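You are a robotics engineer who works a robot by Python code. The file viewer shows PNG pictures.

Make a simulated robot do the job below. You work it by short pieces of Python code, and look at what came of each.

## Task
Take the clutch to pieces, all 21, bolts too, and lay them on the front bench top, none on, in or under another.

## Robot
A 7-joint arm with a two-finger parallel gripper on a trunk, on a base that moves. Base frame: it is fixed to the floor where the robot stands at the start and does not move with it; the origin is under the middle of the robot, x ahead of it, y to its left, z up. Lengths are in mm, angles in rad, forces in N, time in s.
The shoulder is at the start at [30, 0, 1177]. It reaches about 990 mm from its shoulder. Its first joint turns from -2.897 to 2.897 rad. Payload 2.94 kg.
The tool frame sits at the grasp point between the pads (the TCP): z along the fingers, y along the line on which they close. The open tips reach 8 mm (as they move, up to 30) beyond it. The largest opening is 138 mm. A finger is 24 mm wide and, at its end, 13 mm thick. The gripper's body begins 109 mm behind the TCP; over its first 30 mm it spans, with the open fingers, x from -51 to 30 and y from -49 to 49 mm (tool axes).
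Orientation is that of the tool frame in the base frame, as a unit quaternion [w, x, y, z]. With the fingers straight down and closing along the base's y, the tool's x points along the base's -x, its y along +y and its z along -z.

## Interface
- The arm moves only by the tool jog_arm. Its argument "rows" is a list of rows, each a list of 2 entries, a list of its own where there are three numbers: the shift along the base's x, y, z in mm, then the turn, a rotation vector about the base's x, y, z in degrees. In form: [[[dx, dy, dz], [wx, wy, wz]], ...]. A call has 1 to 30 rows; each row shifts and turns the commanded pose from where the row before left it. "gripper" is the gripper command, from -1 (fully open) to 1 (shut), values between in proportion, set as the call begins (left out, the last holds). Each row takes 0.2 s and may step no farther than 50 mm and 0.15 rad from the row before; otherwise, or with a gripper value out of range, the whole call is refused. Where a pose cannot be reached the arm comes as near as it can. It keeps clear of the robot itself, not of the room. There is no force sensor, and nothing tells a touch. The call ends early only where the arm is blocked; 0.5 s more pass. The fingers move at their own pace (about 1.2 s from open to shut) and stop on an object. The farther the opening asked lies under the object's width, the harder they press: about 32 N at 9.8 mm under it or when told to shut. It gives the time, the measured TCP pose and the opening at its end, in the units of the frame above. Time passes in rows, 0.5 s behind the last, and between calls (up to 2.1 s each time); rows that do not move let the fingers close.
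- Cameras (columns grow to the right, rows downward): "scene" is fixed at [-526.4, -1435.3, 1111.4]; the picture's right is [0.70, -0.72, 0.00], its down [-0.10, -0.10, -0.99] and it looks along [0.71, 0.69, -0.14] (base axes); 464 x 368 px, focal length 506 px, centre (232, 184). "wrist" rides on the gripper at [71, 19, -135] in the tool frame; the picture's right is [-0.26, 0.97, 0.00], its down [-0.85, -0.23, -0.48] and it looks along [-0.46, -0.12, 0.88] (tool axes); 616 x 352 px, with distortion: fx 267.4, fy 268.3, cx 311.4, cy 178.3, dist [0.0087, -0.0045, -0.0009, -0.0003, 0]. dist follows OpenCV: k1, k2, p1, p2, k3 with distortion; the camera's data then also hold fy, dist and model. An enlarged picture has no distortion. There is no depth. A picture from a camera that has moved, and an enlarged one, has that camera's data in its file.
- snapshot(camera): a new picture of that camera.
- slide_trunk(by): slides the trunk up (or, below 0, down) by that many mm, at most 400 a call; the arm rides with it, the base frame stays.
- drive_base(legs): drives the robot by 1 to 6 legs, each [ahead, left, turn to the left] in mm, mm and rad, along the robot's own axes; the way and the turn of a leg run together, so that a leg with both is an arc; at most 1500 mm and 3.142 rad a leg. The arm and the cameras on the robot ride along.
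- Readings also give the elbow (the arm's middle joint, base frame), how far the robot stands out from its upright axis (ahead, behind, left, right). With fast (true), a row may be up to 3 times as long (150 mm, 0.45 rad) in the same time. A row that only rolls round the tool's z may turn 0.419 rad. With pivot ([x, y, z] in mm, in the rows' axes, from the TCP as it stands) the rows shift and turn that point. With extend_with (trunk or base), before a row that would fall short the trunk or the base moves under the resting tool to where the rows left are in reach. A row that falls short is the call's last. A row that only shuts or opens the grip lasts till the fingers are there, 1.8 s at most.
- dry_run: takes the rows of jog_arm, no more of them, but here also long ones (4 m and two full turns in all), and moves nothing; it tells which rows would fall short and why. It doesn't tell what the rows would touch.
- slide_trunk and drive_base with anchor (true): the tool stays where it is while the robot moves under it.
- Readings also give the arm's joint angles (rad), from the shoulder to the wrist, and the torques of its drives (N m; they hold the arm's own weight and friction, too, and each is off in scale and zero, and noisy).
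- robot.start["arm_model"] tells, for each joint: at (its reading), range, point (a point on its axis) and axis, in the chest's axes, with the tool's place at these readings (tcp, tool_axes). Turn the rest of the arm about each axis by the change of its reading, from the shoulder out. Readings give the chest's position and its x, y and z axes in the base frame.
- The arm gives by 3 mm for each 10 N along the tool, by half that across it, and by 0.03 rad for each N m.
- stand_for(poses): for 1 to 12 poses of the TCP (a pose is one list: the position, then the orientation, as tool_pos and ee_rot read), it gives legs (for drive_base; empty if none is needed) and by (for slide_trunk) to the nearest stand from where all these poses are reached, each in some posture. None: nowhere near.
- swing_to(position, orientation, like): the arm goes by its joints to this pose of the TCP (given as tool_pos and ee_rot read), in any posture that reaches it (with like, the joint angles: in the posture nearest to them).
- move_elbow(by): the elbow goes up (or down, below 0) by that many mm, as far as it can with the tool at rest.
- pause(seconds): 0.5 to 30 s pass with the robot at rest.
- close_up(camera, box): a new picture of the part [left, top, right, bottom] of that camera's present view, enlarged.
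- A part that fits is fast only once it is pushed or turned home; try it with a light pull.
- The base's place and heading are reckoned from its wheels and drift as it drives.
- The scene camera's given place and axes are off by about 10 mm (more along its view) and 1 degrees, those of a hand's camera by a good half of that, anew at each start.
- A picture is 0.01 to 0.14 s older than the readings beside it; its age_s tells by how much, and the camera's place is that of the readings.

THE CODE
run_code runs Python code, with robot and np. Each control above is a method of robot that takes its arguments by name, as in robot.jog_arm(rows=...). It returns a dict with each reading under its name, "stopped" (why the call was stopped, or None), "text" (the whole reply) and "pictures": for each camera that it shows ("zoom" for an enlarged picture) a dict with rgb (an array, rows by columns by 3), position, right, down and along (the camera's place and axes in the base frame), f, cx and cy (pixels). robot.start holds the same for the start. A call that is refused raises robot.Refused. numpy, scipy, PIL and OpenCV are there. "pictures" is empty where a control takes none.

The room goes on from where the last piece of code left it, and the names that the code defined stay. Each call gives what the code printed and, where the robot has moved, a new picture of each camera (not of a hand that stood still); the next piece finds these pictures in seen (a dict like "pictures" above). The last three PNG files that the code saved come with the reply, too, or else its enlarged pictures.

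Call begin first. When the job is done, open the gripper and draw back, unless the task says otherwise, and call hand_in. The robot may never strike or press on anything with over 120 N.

Request:
begin()

```text
The code runs in /workdir/runs/start0.
t: 0.0
tool_pos: [209.5, -404.2, 1121.6]
ee_rot: [0.0, 0.001, 1.0, 0.0]
width: 138.1
joint angles: [0.737, 0.251, -0.487, 1.808, 0.129, 1.114, -1.269]
joint torques: [0.66, -11.89, -1.5, -7.74, 0.04, 0.02, 0.05]
elbow: [107.3, -91.3, 1518.4]
trunk travel left (down, up): [-397.0, 57.0]
robot x, y, heading: [1.9, 1.8, -0.001]
stands out: [283.0, 283.0, 283.0, 497.0]
chest position: [0.7, -0.6, 1177.5]
chest axes: [[1.0, 0.0, 0.0], [0.0, 1.0, 0.0], [0.0, 0.0, 1.0]]
at 0 s; pictures: scene, wrist
```

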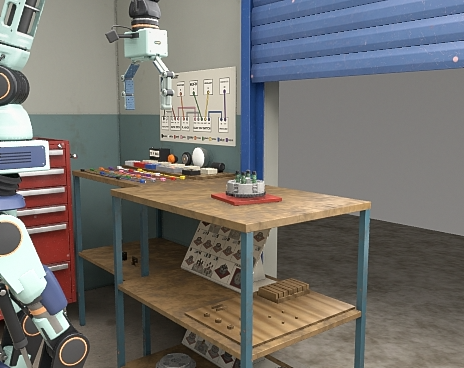

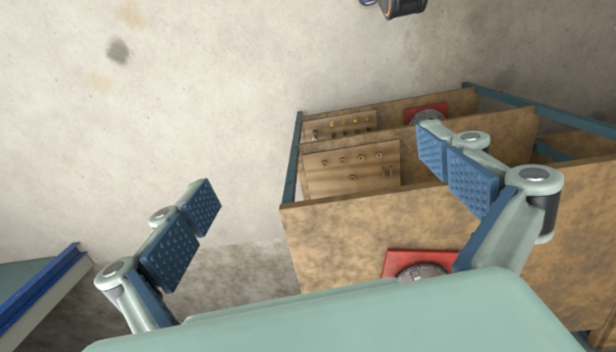

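```python
print(robot.start.keys())
for k,v in robot.start.items():
    if k not in('pictures',): print(k, v)
for c,p in robot.start['pictures'].items():
    print(c, {k:v for k,v in p.items() if k!='rgb'})
r=robot.close_up(camera='scene', box=[200,150,290,220])
r=robot.close_up(camera='scene', box=[60,130,400,368])
```

```text
dict_keys(['stopped', 'text', 't', 'tool_pos', 'ee_rot', 'width', 'joint angles', 'joint torques', 'elbow', 'trunk travel left (down, up)', 'robot x, y, heading', 'stands out', 'chest position', 'chest axes', 'pictures', 'arm_model'])
stopped None
text t: 0.0
tool_pos: [209.5, -404.2, 1121.6]
ee_rot: [0.0, 0.001, 1.0, 0.0]
width: 138.1
joint angles: [0.737, 0.251, -0.487, 1.808, 0.129, 1.114, -1.269]
joint torques: [0.66, -11.89, -1.5, -7.74, 0.04, 0.02, 0.05]
elbow: [107.3, -91.3, 1518.4]
trunk travel left (down, up): [-397.0, 57.0]
robot x, y, heading: [1.9, 1.8, -0.001]
stands out: [283.0, 283.0, 283.0, 497.0]
chest position: [0.7, -0.6, 1177.5]
chest axes: [[1.0, 0.0, 0.0], [0.0, 1.0, 0.0], [0.0, 0.0, 1.0]]
t 0.0
tool_pos [209.5, -404.2, 1121.6]
ee_rot [0.0, 0.001, 1.0, 0.0]
width 138.1
joint angles [0.737, 0.251, -0.487, 1.808, 0.129, 1.114, -1.269]
joint torques [0.66, -11.89, -1.5, -7.74, 0.04, 0.02, 0.05]
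elbow [107.3, -91.3, 1518.4]
trunk travel left (down, up) [-397.0, 57.0]
robot x, y, heading [1.9, 1.8, -0.001]
stands out [283.0, 283.0, 283.0, 497.0]
chest position [0.7, -0.6, 1177.5]
chest axes [[1.0, 0.0, 0.0], [0.0, 1.0, 0.0], [0.0, 0.0, 1.0]]
arm_model {'at': [0.7367, 0.25098, -0.4873, 1.80886, 0.13003, 1.11335, -1.26868], 'range': [[-2.86234, 2.86234], [-1.46608, 2.05949], [-2.56563, 2.56563], [0.03491, 2.56563], [-2.86234, 2.86234], [-2.00713, 2.00713], [-3.00197, 3.00197]], 'point': [[30.0, 0.0, -140.0], [30.0, 0.0, 0.0], [49.9, -18.0, 104.6], [107.2, -91.6, 341.2], [145.7, -200.5, 322.2], [209.3, -404.4, 217.0], [209.3, -404.4, 147.0]], 'axis': [[0.0, 0.0, -1.0], [0.6719, 0.7407, 0.0], [0.184, -0.1669, 0.9687], [0.9296, 0.3497, -0.1163], [0.2669, -0.8565, -0.4417], [0.9547, 0.2975, 0.0], [-0.0001, 0.0001, -1.0]], 'slides': [False, False, False, False, False, False, False], 'tcp': [209.2, -404.4, -55.0], 'tool_axes': [[-1.0, -0.0001, 0.0001], [-0.0001, 1.0, 0.0001], [-0.0001, 0.0001, -1.0]]}
scene {'position': array([ -526.4, -1435.3,  1111.4]), 'right': array([ 0.6985, -0.7156,  0.    ]), 'down': array([-0.0979, -0.0956, -0.9906]), 'along': array([ 0.7089,  0.692 , -0.1368]), 'f': 505.5, 'cx': 232.0, 'cy': 184.0, 'age_s': 0.042}
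wrist {'position': array([ 138.8, -384.2, 1257.5]), 'right': array([0.2607, 0.9654, 0.001 ]), 'down': array([ 0.8488, -0.2297,  0.4761]), 'along': array([ 0.4599, -0.1234, -0.8793]), 'f': 267.4, 'cx': 311.4, 'cy': 178.3, 'fy': 268.3, 'dist': array([ 0.0087, -0.0045, -0.0009, -0.0003,  0.    ]), 'model': 'radial', 'age_s': 0.032}
at 0 s; pictures: 002_zoom.png, 003_zoom.png
```

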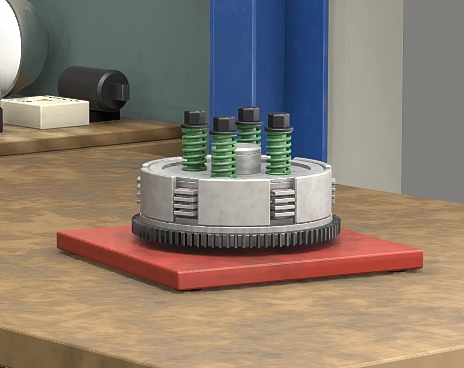

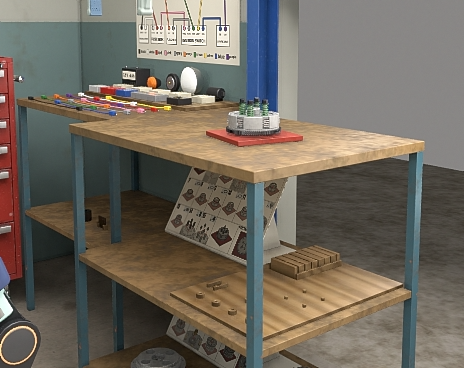

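```python
r=robot.close_up(camera='scene', box=[175,215,285,300])
r=robot.close_up(camera='scene', box=[175,265,350,368])
r=robot.close_up(camera='scene', box=[220,165,275,210])
```

```text
at 0 s; pictures: 004_zoom.png, 005_zoom.png, 006_zoom.png
```

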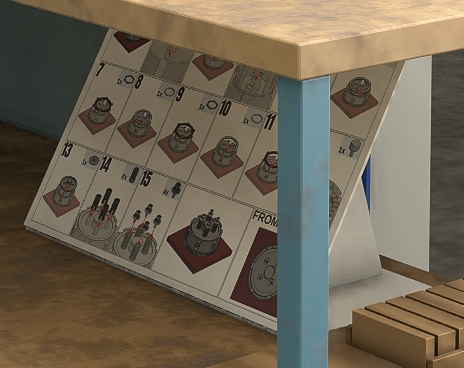

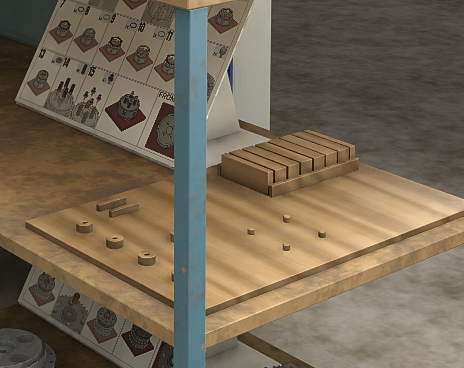

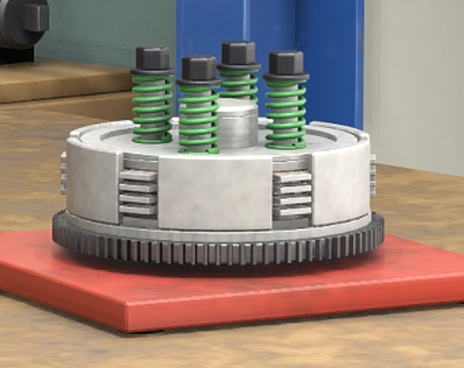

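```python
import numpy as np, cv2
from PIL import Image
from scipy.spatial.transform import Rotation as Rot
np.set_printoptions(precision=2, suppress=True, linewidth=160)
def ray(p,u,v):
    fx=p['f']; fy=p.get('fy',fx)
    if 'dist' in p and p['dist'] is not None:
        K=np.array([[fx,0,p['cx']],[0,fy,p['cy']],[0,0,1.]])
        x,y=cv2.undistortPoints(np.array([[[u,v]]],float),K,np.array(p['dist'],float))[0,0]
    else:
        x=(u-p['cx'])/fx; y=(v-p['cy'])/fy
    d=np.array(p['right'])*x+np.array(p['down'])*y+np.array(p['along'])
    return np.array(p['position'],float), d/np.linalg.norm(d)
def onz(p,u,v,z):
    o,d=ray(p,u,v); return o+d*(z-o[2])/d[2]
def tri(*obs):
    A=np.zeros((3,3));b=np.zeros(3)
    rs=[ray(*o) for o in obs]
    for o,d in rs:
        M=np.eye(3)-np.outer(d,d);A+=M;b+=M@o
    X=np.linalg.solve(A,b)
    return X,[round(float(np.linalg.norm(np.cross(X-o,d))),2) for o,d in rs]
def proj(p,X):
    X=np.atleast_2d(np.array(X,float))-p['position']
    c=np.stack([X@p['right'],X@p['down'],X@p['along']],1)
    x=c[:,0]/c[:,2];y=c[:,1]/c[:,2]
    if 'dist' in p and p['dist'] is not None:
        k1,k2,p1,p2,k3=p['dist'];r2=x*x+y*y;s=1+k1*r2+k2*r2**2+k3*r2**3
        x,y=x*s+2*p1*x*y+p2*(r2+2*x*x), y*s+p1*(r2+2*y*y)+2*p2*x*y
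    return np.stack([x*p['f']+p['cx'],y*p.get('fy',p['f'])+p['cy']],1)
S0=robot.start['pictures']['scene'];W0=robot.start['pictures']['wrist']
print('corner near right',tri((S0,248,223),(W0,280,206)))
X,_=tri((S0,248,223),(W0,280,206))
for uv in [(248,223),(371,202),(111,190),(233,204),(211,195),(281,199)]:
    print(uv,onz(S0,*uv,X[2]))
for uv in [(280,206),(387,250),(460,252),(420,280)]:
    print(uv,onz(W0,*uv,X[2]))
```

```text
corner near right (array([ 433.34, -536.31,  814.4 ]), [18.79, 18.79])
(248, 223) [ 481.3  -513.24  814.4 ]
(371, 202) [1022.67 -586.4   814.4 ]
(111, 190) [554.27 288.35 814.4 ]
(233, 204) [ 665.72 -276.27  814.4 ]
(211, 195) [744.75 -85.58 814.4 ]
(281, 199) [ 856.27 -327.68  814.4 ]
(280, 206) [ 414.68 -523.21  814.4 ]
(387, 250) [ 586.97 -332.3   814.4 ]
(460, 252) [ 634.93 -177.38  814.4 ]
(420, 280) [ 701.59 -269.24  814.4 ]
at 0 s; pictures: none, as the robot has not moved
```

```python
state={'r':robot.start}
def R_of(q): return Rot.from_quat([q[1],q[2],q[3],q[0]])
def q_of(R):
    x,y,z,w=R.as_quat(); return [w,x,y,z]
def cur():
    r=state['r']; return np.array(r['tool_pos'],float),R_of(r['ee_rot'])
def upd(r):
    state['r']=r
    if r.get('stopped'): print('STOPPED:',r['stopped'])
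    return r
DOWN=Rot.from_matrix(np.array([[-1,0,0],[0,1,0],[0,0,-1.]]).T)
def ori(yaw=0,pitch=0):
    # pitch>0: fingers lean back toward the robot (tool z to -x)
    return Rot.from_euler('z',yaw,degrees=True)*Rot.from_euler('y',pitch,degrees=True)*DOWN
def rows_to(p0,R0,p,R,step=45,astep=8):
    d=np.array(p,float)-p0; w=np.degrees((R*R0.inv()).as_rotvec())
    n=int(max(1,np.ceil(np.linalg.norm(d)/step),np.ceil(np.linalg.norm(w)/astep)))
    return [[list(map(float,d/n)),list(map(float,w/n))] for _ in range(n)]
def jog(rows,**kw):
    r=None
    for i in range(0,len(rows),30):
        r=upd(robot.jog_arm(rows=rows[i:i+30],**kw))
        if r.get('stopped'): break
    return r
def show():
    r=state['r'];p,R=cur()
    e=(R*DOWN.inv()).as_euler('ZYX',degrees=True)
    print('t',r['t'],'pos',p,'ypr',e,'w',r['width'],'q',r['joint angles'])
def goto(p=None,R=None,step=45,astep=8,**kw):
    p0,R0=cur()
    r=jog(rows_to(p0,R0,p0 if p is None else p,R0 if R is None else R,step,astep),**kw)
    show(); return r
r=goto([430,-280,1150],ori(0,0))
print(r['text'])
```

```text
t 1.7 pos [ 428.9 -279.5 1150.5] ypr [-0.    0.23 -0.11] w 138.1 q [0.367, 0.337, -0.311, 1.588, 0.103, 1.236, -0.695]
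t: 1.7
tool_pos: [428.9, -279.5, 1150.5]
ee_rot: [-0.002, 0.0, 1.0, -0.001]
width: 138.1
joint angles: [0.367, 0.337, -0.311, 1.588, 0.103, 1.236, -0.695]
joint torques: [0.74, -14.03, -1.29, -7.91, 0.13, -0.07, 0.0]
elbow: [165.2, -65.2, 1506.8]
joints allow a turn about the tool's z of: [4.538, -2.443]
trunk travel left (down, up): [-397.0, 57.0]
robot x, y, heading: [1.9, 1.8, -0.001]
stands out: [481.0, 283.0, 283.0, 373.0]
chest position: [0.5, -0.7, 1177.5]
chest axes: [[1.0, 0.0, 0.0002], [0.0, 1.0, 0.0001], [-0.0002, -0.0001, 1.0]]
at 2 s; pictures: scene, wrist
```

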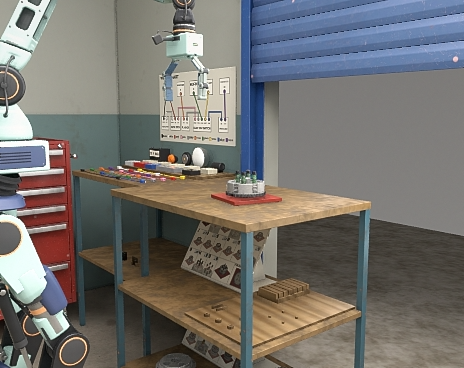

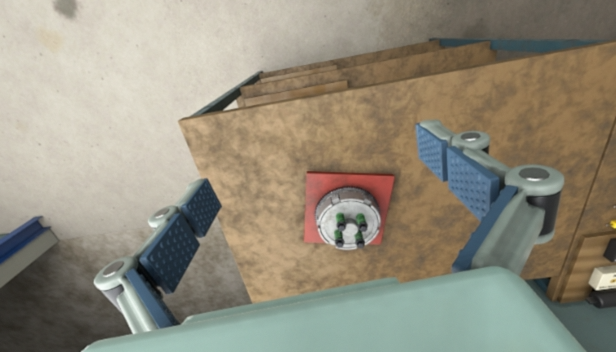

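```python
W1=seen['wrist']
print(tri((W0,280,206),(W1,179,121)))
print(tri((W0,387,250),(W1,306,173)))
print(tri((S0,248,223),(W1,179,121)))
r=robot.close_up(camera='wrist', box=[270,160,430,255])
Z1=r['pictures']['zoom'];print({k:v for k,v in Z1.items() if k!='rgb'},Z1['rgb'].shape)
```

```text
(array([ 430.91, -533.79,  793.22]), [4.26, 4.26])
(array([ 588.39, -333.65,  814.33]), [1.71, 1.71])
(array([ 439.17, -535.47,  818.28]), [13.45, 13.45])
{'position': array([ 360.1, -261.1, 1285.5]), 'right': array([ 0.26,  0.96, -0.  ]), 'down': array([ 0.85, -0.23,  0.47]), 'along': array([ 0.46, -0.13, -0.88]), 'f': 996.7, 'cx': 164.2, 'cy': 67.9, 'age_s': 0.037} (353, 616, 3)
at 2 s; pictures: 009_zoom.png
```

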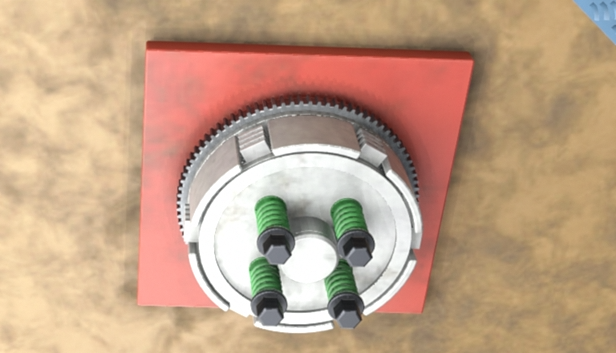

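```python
for uv in [(250,352),(181,267),(250,293)]:
    print(uv,onz(S0,*uv,470))
r=goto([250,-420,1100],ori(0,0))
p0,R0=cur()
rows=rows_to(p0,R0,[300,-420,720],ori(10,-50))
print(robot.dry_run(rows=rows)['text'])
```

```text
(250, 352) [ 438.74 -561.68  470.  ]
(181, 267) [806.63 167.93 470.  ]
(250, 293) [ 778.11 -252.99  470.  ]
t 3.4 pos [ 251.3 -421.2 1099. ] ypr [ 0.11 -0.46  0.34] w 138.1 q [0.756, 0.361, -0.421, 1.723, 0.171, 1.096, -1.232]
every row is in reach
at 3 s; pictures: scene, wrist
```

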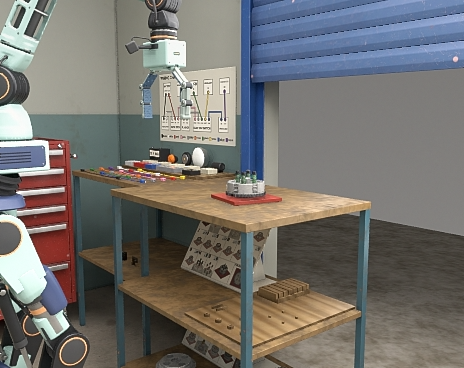

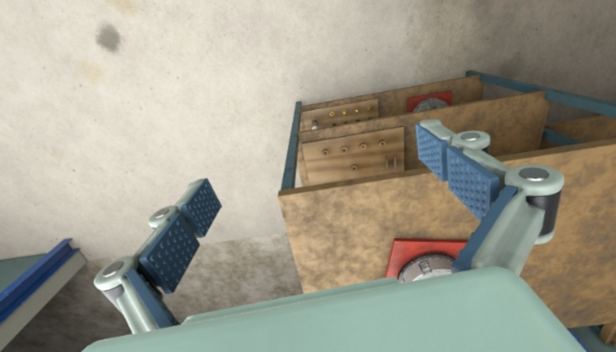

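```python
p0,R0=cur()
T=([330,-370,700],ori(35,-55))
rows=rows_to(p0,R0,*T)
d=robot.dry_run(rows=rows);print(d['text'])
if 'every row' in d['text']:
    r=goto(*T); print(r['text'])
```

```text
every row is in reach
t 6.0 pos [ 330.5 -368.8  700.8] ypr [ 35.34 -54.79  -0.35] w 138.1 q [1.468, 1.489, 0.182, 1.326, 0.799, 1.007, -2.7]
t: 6.0
tool_pos: [330.5, -368.8, 700.8]
ee_rot: [0.439, -0.268, 0.846, 0.137]
width: 138.1
joint angles: [1.468, 1.489, 0.182, 1.326, 0.799, 1.007, -2.7]
joint torques: [0.65, -19.74, 3.51, -2.71, 0.63, 1.37, 0.0]
elbow: [72.5, -358.6, 1168.5]
joints allow a turn about the tool's z of: [5.76, -1.222]
trunk travel left (down, up): [-397.0, 57.0]
robot x, y, heading: [1.9, 1.8, -0.001]
stands out: [388.0, 283.0, 283.0, 557.0]
chest position: [0.6, -0.5, 1177.0]
chest axes: [[1.0, 0.0, 0.0001], [0.0, 1.0, -0.0001], [-0.0001, 0.0001, 1.0]]
at 6 s; pictures: scene, wrist
```

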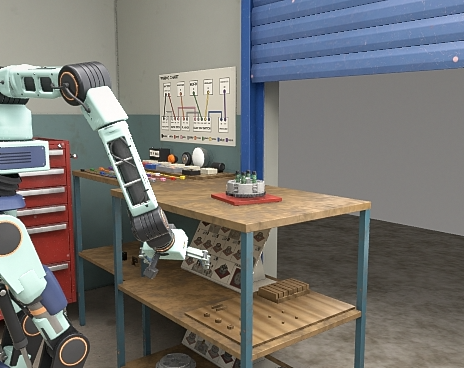

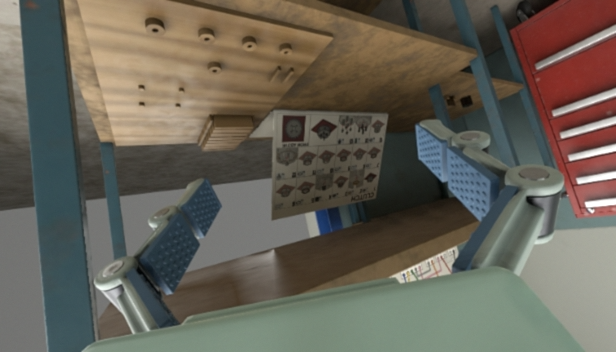

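```python
def zoom(box,cam='wrist'):
    r=robot.close_up(camera=cam, box=[int(round(b)) for b in box]); return r['pictures']['zoom']
def save(a,name,scale=1,rot=False,gain=1):
    im=Image.fromarray(np.clip(np.asarray(a).astype(float)*gain,0,255).astype(np.uint8))
    if rot: im=im.rotate(180)
    if scale!=1: im=im.resize((int(im.width*scale),int(im.height*scale)),Image.LANCZOS)
    im.save(name)
a=zoom([268,105,392,170]); b=zoom([268,157,392,222])
print(a['rgb'].shape)
save(np.vstack([a['rgb'],b['rgb']]),'m.png',2,True,1.5)
```

```text
(353, 616, 3)
at 6 s; pictures: m.png
```

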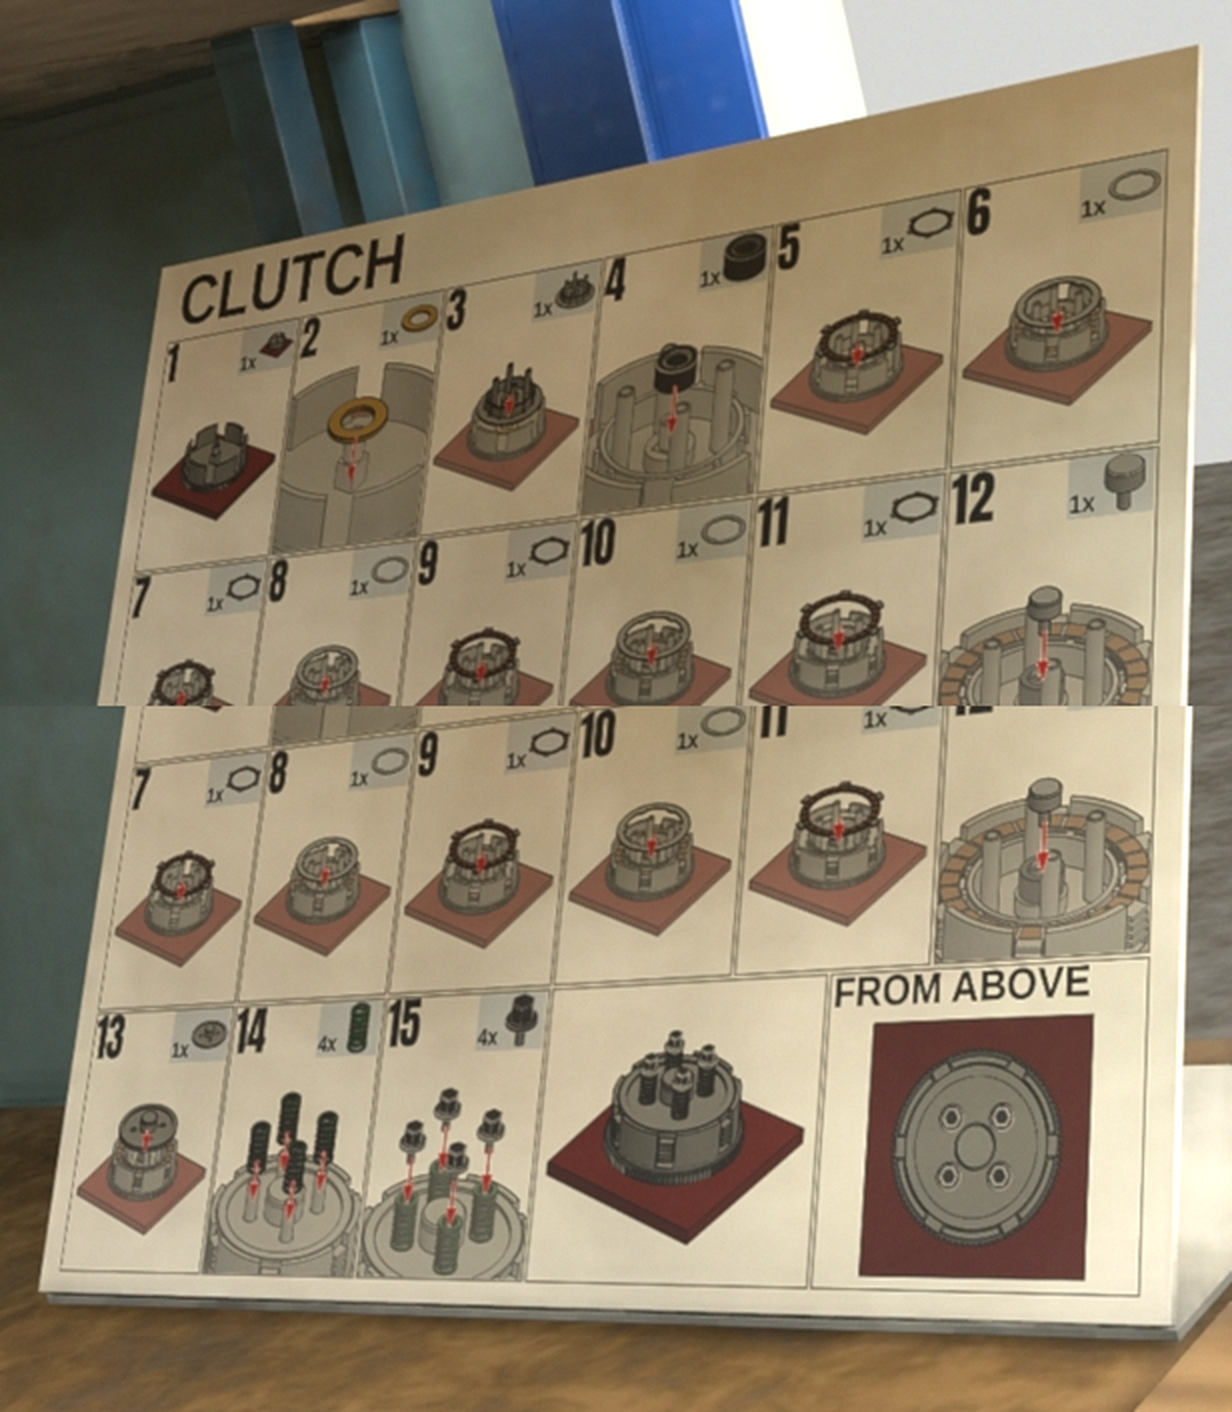

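```python
r=goto([250,-420,1100],ori(0,0))
r=goto([420,-150,1250],ori(15,0))
print(r['text'])
```

```text
t 8.4 pos [ 248.6 -421.7 1100.1] ypr [-0.34 -0.23 -0.34] w 138.1 q [0.754, 0.353, -0.421, 1.735, 0.162, 1.082, -1.222]
t 10.5 pos [ 417.8 -147.3 1251.4] ypr [15.17  0.8   0.11] w 138.1 q [0.244, 0.094, -0.126, 1.599, 0.003, 1.461, -0.635]
t: 10.5
tool_pos: [417.8, -147.3, 1251.4]
ee_rot: [-0.007, -0.132, 0.991, 0.0]
width: 138.1
joint angles: [0.244, 0.094, -0.126, 1.599, 0.003, 1.461, -0.635]
joint torques: [1.01, -11.03, -0.58, -7.95, 0.15, 0.06, -0.03]
elbow: [94.9, -20.0, 1532.0]
joints allow a turn about the tool's z of: [3.665, -2.269]
trunk travel left (down, up): [-397.0, 57.0]
robot x, y, heading: [1.9, 1.8, -0.001]
stands out: [474.0, 283.0, 283.0, 283.0]
chest position: [0.8, -0.8, 1177.6]
chest axes: [[1.0, 0.0, -0.0001], [0.0, 1.0, 0.0002], [0.0001, -0.0002, 1.0]]
at 10 s; pictures: scene, wrist
```

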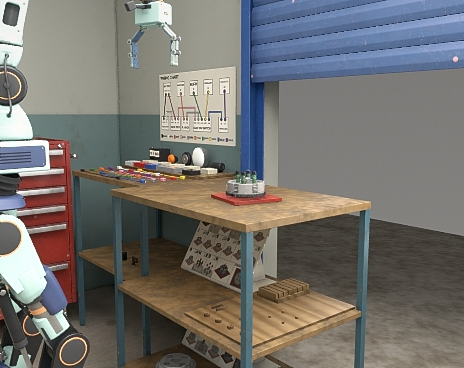

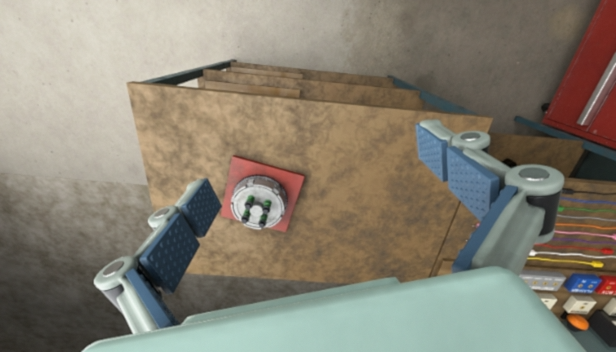

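```python
W2=seen['wrist']
print(tri((W0,280,206),(W1,179,121),(W2,127,82)))
print(tri((W0,387,250),(W1,306,173),(W2,232,156)))
print(tri((W1,395,175),(W2,305,176)))
for uv in [(127,82),(492,118),(430,280),(180,273),(460,200),(232,156),(305,176),(287,232)]:
    print(uv,onz(W2,*uv,800))
```

```text
(array([ 430.59, -533.84,  794.85]), [4.98, 3.58, 1.45])
(array([ 590.47, -333.4 ,  811.75]), [1.56, 2.15, 0.81])
(array([ 647.85, -163.38,  801.4 ]), [0.21, 0.21])
(127, 82) [ 430.29 -532.15  800.  ]
(492, 118) [504.7  251.87 800.  ]
(430, 280) [1008.21  218.99  800.  ]
(180, 273) [ 980.2  -547.02  800.  ]
(460, 200) [717.83 236.53 800.  ]
(232, 156) [ 595.88 -336.51  800.  ]
(305, 176) [ 648.79 -163.49  800.  ]
(287, 232) [ 822.87 -215.21  800.  ]
at 10 s; pictures: none, as the robot has not moved
```

```python
r=upd(robot.drive_base(legs=[[100,-170,0]]));print(r['text'])
r=goto([600,-280,1060],ori(0,0))
```

```text
t: 12.6
tool_pos: [519.0, -317.1, 1251.3]
ee_rot: [-0.004, -0.135, 0.991, 0.001]
width: 138.1
joint angles: [0.248, 0.093, -0.127, 1.602, 0.01, 1.456, -0.642]
joint torques: [0.27, -10.61, -0.23, -7.97, -0.03, -0.11, 0.07]
elbow: [190.8, -188.3, 1530.9]
trunk travel left (down, up): [-397.0, 57.0]
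robot x, y, heading: [96.7, -164.9, 0.0]
stands out: [473.0, 283.0, 283.0, 283.0]
chest position: [98.6, -170.1, 1177.0]
chest axes: [[1.0, 0.0034, 0.0004], [-0.0034, 1.0, -0.0006], [-0.0004, 0.0006, 1.0]]
t 14.3 pos [ 601.2 -280.3 1059.9] ypr [-0.11  0.11 -0.11] w 138.1 q [0.152, 0.405, -0.103, 1.749, 0.049, 0.991, -0.271]
at 14 s; pictures: scene, wrist
```

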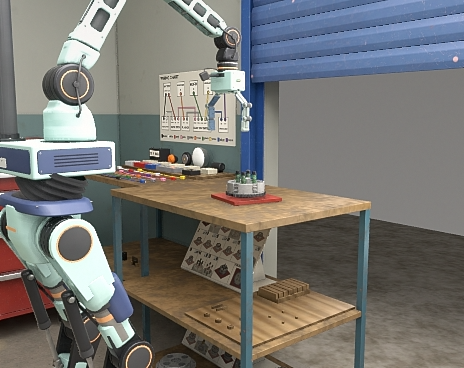

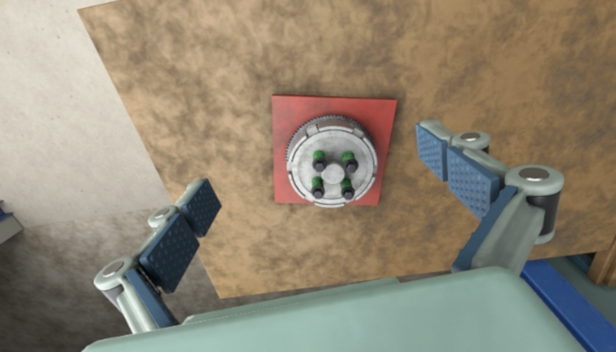

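```python
def snap(cam='wrist'):
    return robot.snapshot(camera=cam)['pictures'][cam]
views=[]
C0=np.array([700,-277.])
plan=[(0,0,1060,80),(0,0,970,20),(50,0,1000,30),(100,0,1050,50),(135,0,980,20),(70,0,1080,0),(0,15,1000,0),(-50,0,1020,40),(-100,0,970,10),(-150,0,1040,40),(-80,-10,1060,70),(0,-15,1000,70)]
for yaw,pit,z,off in plan:
    a=np.radians(yaw-15)
    p=[C0[0]-off*np.cos(a),C0[1]-off*np.sin(a),z]
    r=goto(p,ori(yaw,pit))
    robot.pause(seconds=0.5)
    w=snap(); w['tool']=cur(); views.append(w)
save(np.vstack([np.hstack([v['rgb'] for v in views[i:i+3]]) for i in range(0,12,3)]),'v.png')
```

```text
t 14.9 pos [ 621.  -256.7 1059.3] ypr [-0.11 -0.   -0.11] w 138.1 q [0.108, 0.443, -0.091, 1.688, 0.045, 1.014, -0.211]
t 16.4 pos [ 679.9 -272.4  969.2] ypr [0.   0.   0.11] w 138.1 q [0.136, 0.714, -0.077, 1.51, 0.066, 0.922, -0.232]
t 18.7 pos [ 677.4 -294.9 1002.2] ypr [50.31 -0.15  0.06] w 138.1 q [0.312, 0.668, 0.126, 1.492, -0.091, 0.984, -1.038]
t 21.1 pos [ 695.  -326.3 1048.6] ypr [99.98 -0.01  0.16] w 138.1 q [0.469, 0.702, 0.319, 1.318, -0.223, 1.159, -1.873]
t 22.9 pos [ 709.7 -292.3  979.8] ypr [134.97   0.13   0.32] w 138.1 q [0.471, 0.822, 0.428, 1.347, -0.363, 1.047, -2.335]
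t 25.7 pos [ 700.8 -278.6 1078.8] ypr [69.8  -0.19 -0.13] w 138.1 q [0.33, 0.642, 0.218, 1.307, -0.134, 1.201, -1.319]
t 28.3 pos [ 699.6 -277.  1001.2] ypr [ 0.07 15.06 -0.34] w 138.1 q [0.138, 0.941, -0.061, 1.009, 0.0, 1.449, -0.176]
t 30.6 pos [ 682.5 -240.5 1021.2] ypr [-50.31   0.19   0.41] w 138.1 q [-0.024, 0.644, -0.23, 1.492, 0.169, 1.023, 0.632]
t 32.9 pos [ 704.8 -268.6  968.6] ypr [-99.82  -0.01  -0.16] w 138.1 q [-0.082, 0.81, -0.403, 1.401, 0.346, 1.007, 1.349]
t 35.1 pos [ 738.2 -264.5 1040.7] ypr [-150.09   -0.33   -0.09] w 138.1 q [-0.162, 0.857, -0.607, 1.161, 0.466, 1.264, 2.206]
t 37.9 pos [ 706.5 -207.9 1059.1] ypr [-79.57  -9.68  -0.15] w 138.1 q [-0.293, 0.663, -0.442, 1.396, 0.113, 1.094, 1.286]
t 40.9 pos [ 631.8 -258.3  999.2] ypr [ -0.47 -15.17   0.06] w 138.1 q [0.22, 0.41, 0.016, 1.976, 0.093, 0.501, -0.271]
at 41 s; pictures: scene, wrist, v.png
```

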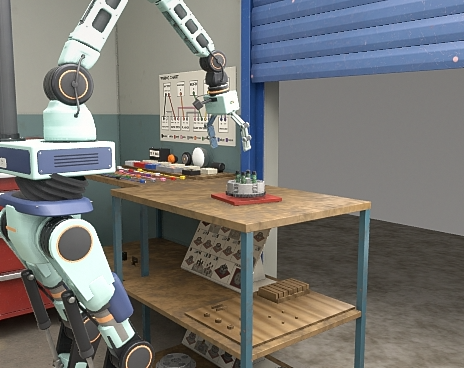

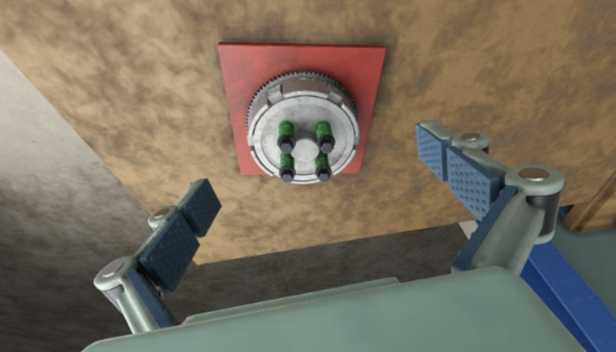

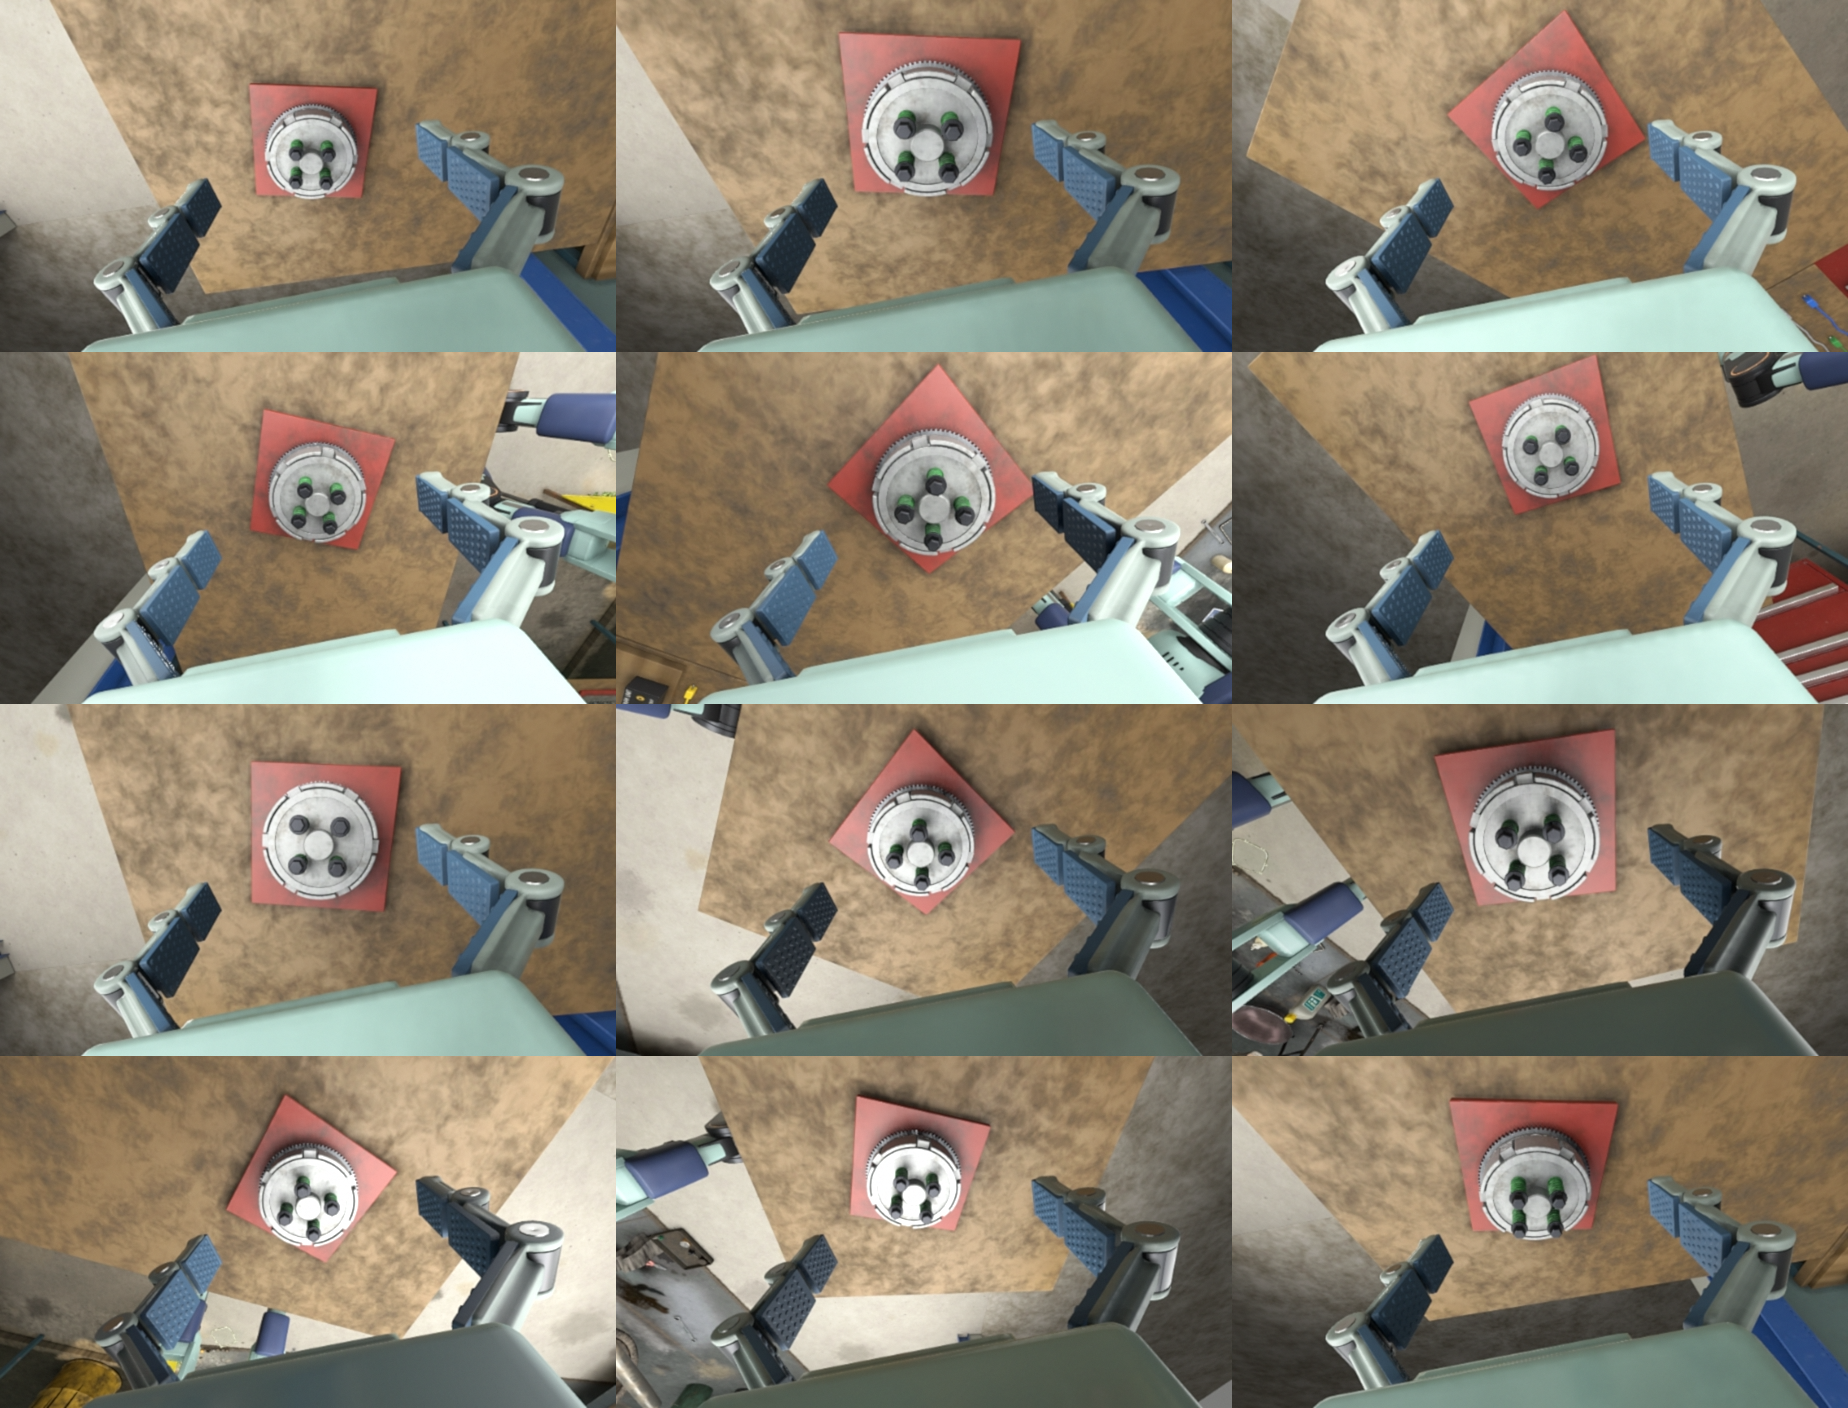

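```python
from scipy.optimize import least_squares
def camR(p):
    M=np.stack([p['right'],p['down'],p['along']],1); return Rot.from_matrix(M)
def corr(p,x,e=None):
    q=dict(p); R=camR(p); t=np.array(p['position'],float)+R.apply(x[:3]); R2=R*Rot.from_rotvec(x[3:6])
    if e is not None:
        t=t+e[:3]; R2=Rot.from_rotvec(e[3:])*R2
    M=R2.as_matrix(); q['position']=t;q['right']=M[:,0];q['down']=M[:,1];q['along']=M[:,2]; return q
def ortho(p,z,x0,x1,y0,y1,s=1.0,img=None):
    # picture: rows = -x (far at top), cols = -y (left at left)
    xs=np.arange(x1,x0,-1/s); ys=np.arange(y1,y0,-1/s)
    XX,YY=np.meshgrid(xs,ys,indexing='ij')
    uv=proj(p,np.stack([XX.ravel(),YY.ravel(),np.full(XX.size,z)],1)).reshape(len(xs),len(ys),2).astype(np.float32)
    return cv2.remap(p['rgb'] if img is None else img,uv[...,0],uv[...,1],cv2.INTER_CUBIC)
gm=np.full((352,616),255,np.uint8)
cv2.fillPoly(gm,[np.array([(70,352),(85,260),(200,168),(230,200),(190,305),(440,268),(450,215),(408,160),(408,112),(500,120),(572,165),(565,245),(535,275),(600,352)])],0)
def tracks(x,zb):
    O=[];M=[]
    for v in views:
        c=corr(v,x); g=cv2.cvtColor(v['rgb'],cv2.COLOR_RGB2GRAY)
        hsv=cv2.cvtColor(v['rgb'],cv2.COLOR_RGB2HSV)
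        m=((hsv[...,0]>8)&(hsv[...,0]<25)&(hsv[...,1]>55)).astype(np.uint8)*255&gm
        o=ortho(c,zb,440,1000,-540,100,1,g).astype(np.float32)
        O.append(cv2.GaussianBlur(o,(0,0),1.2)-cv2.GaussianBlur(o,(0,0),8)); M.append(cv2.erode(ortho(c,zb,440,1000,-540,100,1,m),np.ones((7,7)))>200)
    T=[];h=20;s=14
    for i in range(40,520,30):
        for j in range(40,600,30):
            ok=[k for k in range(len(views)) if M[k][i-h-4:i+h+4,j-h-4:j+h+4].all()]
            if len(ok)<3: continue
            P=np.array([1000-i,100-j,zb])
            ref=min(ok,key=lambda k:np.linalg.norm(views[k]['position']-P))
            t=[]
            for k in ok:
                res=cv2.matchTemplate(O[k][i-h-s:i+h+s,j-h-s:j+h+s],O[ref][i-h:i+h,j-h:j+h],cv2.TM_CCOEFF_NORMED)
                a,b=np.unravel_index(res.argmax(),res.shape)
                if res[a,b]<0.7 or a in(0,2*s) or b in (0,2*s): continue
                da=0.5*(res[a-1,b]-res[a+1,b])/(res[a-1,b]-2*res[a,b]+res[a+1,b]); db=0.5*(res[a,b-1]-res[a,b+1])/(res[a,b-1]-2*res[a,b]+res[a,b+1])
                Q=P-[a+da-s,b+db-s,0]
                t.append((k,proj(corr(views[k],x),Q)[0]))
            if len(t)>=3:T.append(t)
    return T
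def solve(T,x0,zb):
    n=len(views)
    ks=np.array([k for t in T for k,_ in t]);ids=np.array([i for i,t in enumerate(T) for _ in t]);uv=np.array([u for t in T for _,u in t])
    p=views[0];K=np.array([[p['f'],0,p['cx']],[0,p['fy'],p['cy']],[0,0,1.]])
    xy=cv2.undistortPoints(uv[:,None,:],K,np.array(p['dist']))[:,0]; D=np.c_[xy,np.ones(len(xy))]
    cnt=np.bincount(ids)
    def f(a):
        P=np.zeros((len(ks),2))
        for k in range(n):
            c=corr(views[k],a[:6],a[9+6*k:15+6*k]); m=ks==k
            d=D[m]@np.stack([c['right'],c['down'],c['along']]); o=c['position']
            nn=np.array([-a[7],-a[8],1]); s=((np.array([700,-277,a[6]])-o)@nn)/(d@nn)
            P[m]=(o+d*s[:,None])[:,:2]
        mean=np.stack([np.bincount(ids,P[:,0]),np.bincount(ids,P[:,1])],1)/cnt[:,None]
        e=a[9:].reshape(n,6)
        return np.r_[((P-mean[ids])/0.5).ravel(),(e[:,:3]/0.5).ravel(),(e[:,3:]/0.002).ravel(),a[:3]/6,a[3:6]/0.012,a[7:9]/0.003]
    s=least_squares(f,np.r_[x0,zb,0,0,np.zeros(6*n)],loss='soft_l1',x_scale='jac')
    cov=np.linalg.inv(s.jac.T@s.jac)
    return s,np.sqrt(np.diag(cov))[:9],len(ks)
x=np.zeros(6);zb=798
for it in range(2):
    T=tracks(x,zb); s,sd,nk=solve(T,x,zb); x=s.x[:6];zb=s.x[6]
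    print(len(T),nk,'t',x[:3],'rot deg',np.degrees(x[3:]),'zb',zb,'slope',s.x[7:9]*1000,'rms',0.5*np.sqrt(np.mean(s.fun[:2*nk]**2)),'sd',sd[:3],np.degrees(sd[3:6]),sd[6])
E=s.x[9:].reshape(-1,6);print(np.c_[E[:,:3],np.degrees(E[:,3:])])
HE=x.copy();ZB=zb
```

```text
150 675 t [ -0.25   5.06 -19.35] rot deg [0.3  0.19 0.12] zb 820.6816539706974 slope [-0.96 -2.18] rms 0.08864646926764021 sd [0.54 0.91 2.19] [0.05 0.12 0.22] 1.7584312086684377
174 891 t [ -0.1    5.05 -19.28] rot deg [0.3  0.16 0.17] zb 820.877485280986 slope [-1.02 -1.33] rms 0.09547228941082536 sd [0.52 0.87 2.11] [0.04 0.12 0.21] 1.6923990664386388
[[ 0.35  0.02 -0.73  0.02 -0.01 -0.05]
 [ 0.34 -0.17  0.02  0.06  0.06  0.06]
 [ 0.5   0.5   0.32  0.01 -0.02  0.02]
 [ 0.14 -0.07  0.63  0.07  0.02 -0.05]
 [ 0.18 -0.11  0.41 -0.   -0.07 -0.  ]
 [-0.56 -0.02  0.14  0.05  0.01  0.03]
 [-0.25 -0.23  0.31 -0.04  0.03 -0.02]
 [-0.03 -0.06  0.18 -0.09 -0.06  0.02]
 [-0.02 -0.01 -0.57  0.01  0.03 -0.04]
 [-0.07 -0.43 -1.1   0.04 -0.01 -0.02]
 [-0.4   0.37 -0.19  0.06 -0.02  0.01]
 [-0.21  0.36 -0.16  0.02  0.02  0.05]]
at 41 s; pictures: none, as the robot has not moved
```

```python
v=views[1];tp,tR=v['tool']
pts=np.array([[sx*12,sy*69,8] for sy in(-1,1) for sx in(1,-1)],float)
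for xx in (np.zeros(6),HE):
    print(proj(corr(v,xx),tp+tR.apply(pts)))
print('cam in tool',tR.inv().apply(v['position']-tp),tR.inv().apply(corr(v,HE)['position']-tp))
a=zoom([140,160,250,300]);b=zoom([400,105,520,235])
print({k:v for k,v in a.items() if k!='rgb'},a['rgb'].shape,{k:v for k,v in b.items() if k!='rgb'})
ZA,ZBb=a,b
```

```text
[[196.38 181.12]
 [213.28 212.03]
 [425.05 123.5 ]
 [427.69 161.87]]
[[207.77 175.14]
 [222.36 203.42]
 [410.93 122.92]
 [414.25 157.13]]
cam in tool [  71.     20.37 -135.66] [  75.66   21.54 -155.01]
{'position': array([ 528.2, -239.8, 1112.4]), 'right': array([0.26, 0.96, 0.07]), 'down': array([ 0.69, -0.24,  0.68]), 'along': array([ 0.67, -0.13, -0.73]), 'f': 677.0, 'cx': 601.9, 'cy': 45.9, 'age_s': 0.046} (353, 616, 3) {'position': array([ 528.2, -239.8, 1112.4]), 'right': array([0.26, 0.96, 0.07]), 'down': array([ 0.69, -0.24,  0.68]), 'along': array([ 0.67, -0.13, -0.73]), 'f': 729.2, 'cx': -96.3, 'cy': 198.6, 'age_s': 0.046}
at 41 s; pictures: 061_zoom.png, 062_zoom.png
```

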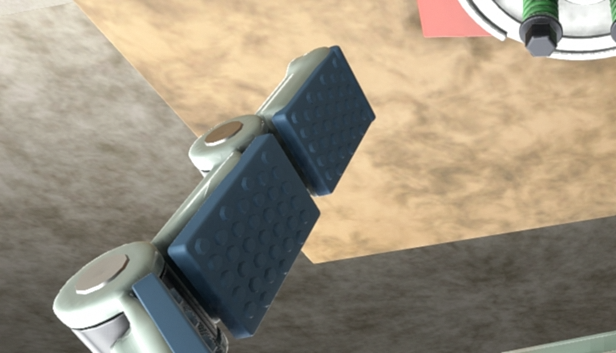

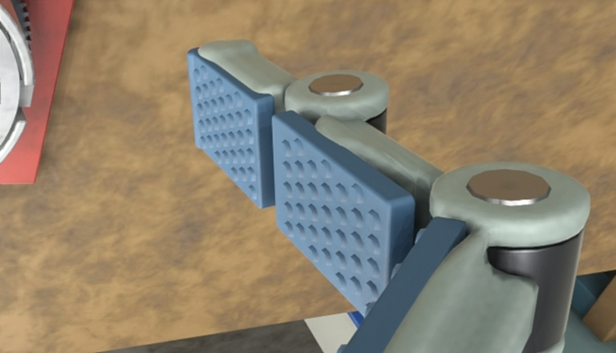

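```python
def ori3(yaw,pit,roll): return Rot.from_euler('ZYX',[yaw,pit,roll],degrees=True)*DOWN
plan=[([620,-120,990],(0,-25,0)),([640,-100,980],(0,25,0)),([620,-80,1000],(0,10,28)),([620,-100,1000],(0,10,-28)),([620,-90,900],(15,10,0)),([600,-50,1000],(60,20,15)),([600,-100,1000],(-40,20,-15))]
for p,e in plan:
    p0,R0=cur(); d=robot.dry_run(rows=rows_to(p0,R0,p,ori3(*e)))
    if 'every row' not in d['text']: print(d['text']); continue
    r=goto(p,ori3(*e))
    robot.pause(seconds=0.5)
    w=snap(); w['tool']=cur(); views.append(w)
T=tracks(HE,ZB); s,sd,nk=solve(T,HE,ZB); x=s.x[:6];zb=s.x[6]
print(len(T),nk,'t',x[:3],'rot deg',np.degrees(x[3:]),'zb',zb,'slope',s.x[7:9]*1000,'rms',0.5*np.sqrt(np.mean(s.fun[:2*nk]**2)),'sd',sd[:3],np.degrees(sd[3:6]),sd[6])
E=s.x[9:].reshape(-1,6);print(np.c_[E[:,:3],np.degrees(E[:,3:])])
print(proj(corr(views[1],x),tp+tR.apply(pts)))
```

```text
t 42.6 pos [ 618.9 -119.4  990.8] ypr [  0.27 -24.96  -0.18] w 138.1 q [-0.265, 0.339, -0.155, 2.201, -0.019, 0.175, 0.147]
t 44.9 pos [ 641.  -100.4  980.7] ypr [-0.15 25.07 -0.15] w 138.1 q [-0.129, 0.923, -0.04, 1.155, 0.075, 1.499, 0.082]
t 46.7 pos [619.5 -81.1 999.1] ypr [ 0.    9.94 28.13] w 138.1 q [0.154, 0.66, 0.106, 1.634, 0.469, 1.098, -0.284]
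t 49.3 pos [ 620.6  -99.8 1000.3] ypr [  0.05   9.82 -27.76] w 138.1 q [-0.497, 0.749, -0.218, 1.478, -0.272, 1.25, 0.403]
t 51.1 pos [618.8 -88.7 899.5] ypr [15.1  10.22 -0.27] w 138.1 q [-0.161, 0.803, 0.014, 1.599, -0.037, 0.916, -0.065]
t 53.2 pos [ 600.6  -51.3 1001. ] ypr [59.8  20.04 15.07] w 138.1 q [-0.154, 0.815, 0.192, 1.312, -0.166, 1.463, -0.621]
t 56.4 pos [ 600.1 -101.   999.8] ypr [-40.21  20.   -14.68] w 138.1 q [-0.204, 0.782, -0.157, 1.377, 0.164, 1.424, 0.668]
216 1452 t [  0.12   4.38 -17.54] rot deg [0.3  0.1  0.29] zb 819.7309614891967 slope [-0.51 -1.34] rms 0.0975415820250301 sd [0.27 0.35 0.69] [0.04 0.05 0.07] 0.7109899332177585
[[ 0.3   0.07 -0.86  0.01 -0.04 -0.06]
 [ 0.27 -0.2   0.1   0.05  0.04  0.04]
 [ 0.48  0.42  0.43  0.01 -0.03  0.01]
 [ 0.13 -0.06  0.62  0.07  0.02 -0.05]
 [ 0.15 -0.2   0.55  0.   -0.09 -0.02]
 [-0.67 -0.17  0.06  0.05 -0.02  0.02]
 [-0.11 -0.36  0.33 -0.01 -0.01 -0.03]
 [ 0.   -0.05  0.23 -0.1  -0.07  0.  ]
 [ 0.01 -0.06 -0.37  0.02  0.02 -0.06]
 [-0.19 -0.38 -1.07  0.03 -0.03 -0.02]
 [-0.36  0.57 -0.26  0.05 -0.01 -0.02]
 [-0.57  0.54 -0.26 -0.02 -0.01  0.03]
 [ 0.06 -1.05  0.24  0.04  0.03 -0.01]
 [-0.18  0.44 -0.36 -0.03  0.04  0.07]
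 [ 0.13  0.05 -1.26 -0.    0.07 -0.02]
 [ 0.36 -0.37  0.09 -0.01  0.01  0.12]
 [-0.27 -0.02  0.63 -0.01  0.02  0.02]
 [ 0.01  0.18  0.04  0.04  0.07  0.08]
 [ 0.16  0.59 -0.06  0.03 -0.05 -0.03]]
[[206.76 176.33]
 [221.61 204.77]
 [411.82 123.21]
 [415.21 157.74]]
at 57 s; pictures: scene, wrist
```

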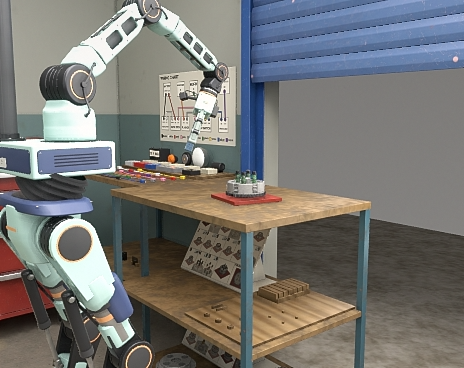

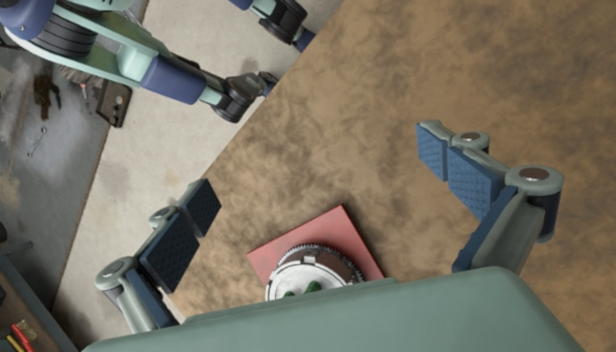

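```python
HE=x.copy();ZB=zb
r=goto([600,-80,900],ori(0,0))
def grip(g,n=1):
    r=upd(robot.jog_arm(rows=[[[0,0,0],[0,0,0]]]*n,gripper=float(g))); return r['width']
def toolcam(p,tool=None):
    tp,tR=tool if tool is not None else cur()
    c=corr(p,HE); q=dict(c); Ri=tR.inv()
    q['position']=Ri.apply(c['position']-tp)
    for k in('right','down','along'): q[k]=Ri.apply(c[k])
    return q
def planeview(p,o,eu,ev,ur,vr,s):
    us=np.arange(ur[0],ur[1],1/s);vs=np.arange(vr[0],vr[1],1/s)
    U,V=np.meshgrid(us,vs)
    P=np.array(o,float)+U.reshape(-1,1)*np.array(eu,float)+V.reshape(-1,1)*np.array(ev,float)
    uv=proj(p,P).reshape(len(vs),len(us),2).astype(np.float32)
    return cv2.remap(p['rgb'],uv[...,0],uv[...,1],cv2.INTER_CUBIC)
FG=[];ims=[]
for g in [-1,-0.8,-0.5,0,0.5,0.8,1]:
    w=grip(g); z=zoom([170,90,470,260]); c=toolcam(z); FG.append((g,w,c))
    im=planeview(c,[11,0,0],[0,1,0],[0,0,1],(-90,90),(-10,40),5).copy()
    for zz in range(-10,40,10):
        cv2.line(im,(0,(zz+10)*5),(900,(zz+10)*5),(255,255,0),1);cv2.putText(im,str(zz),(0,(zz+10)*5+14),0,0.5,(255,0,0),1)
    for yy in(-w/2,w/2): cv2.line(im,(int((yy+90)*5),0),(int((yy+90)*5),250),(255,0,0),1)
    cv2.putText(im,f'{g} {w}',(700,240),0,0.7,(255,255,255),2)
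    ims.append(im);print(g,w)
save(np.vstack(ims),'f.png')
```

```text
t 58.6 pos [600.4 -80.6 900.2] ypr [ 0.11  0.12 -0.46] w 138.1 q [-0.209, 0.668, -0.023, 1.859, 0.014, 0.614, 0.18]
-1 138.1
-0.8 124.1
-0.5 102.7
0 69.2
0.5 33.9
0.8 14.1
1 0.0
at 63 s; pictures: scene, wrist, f.png
```

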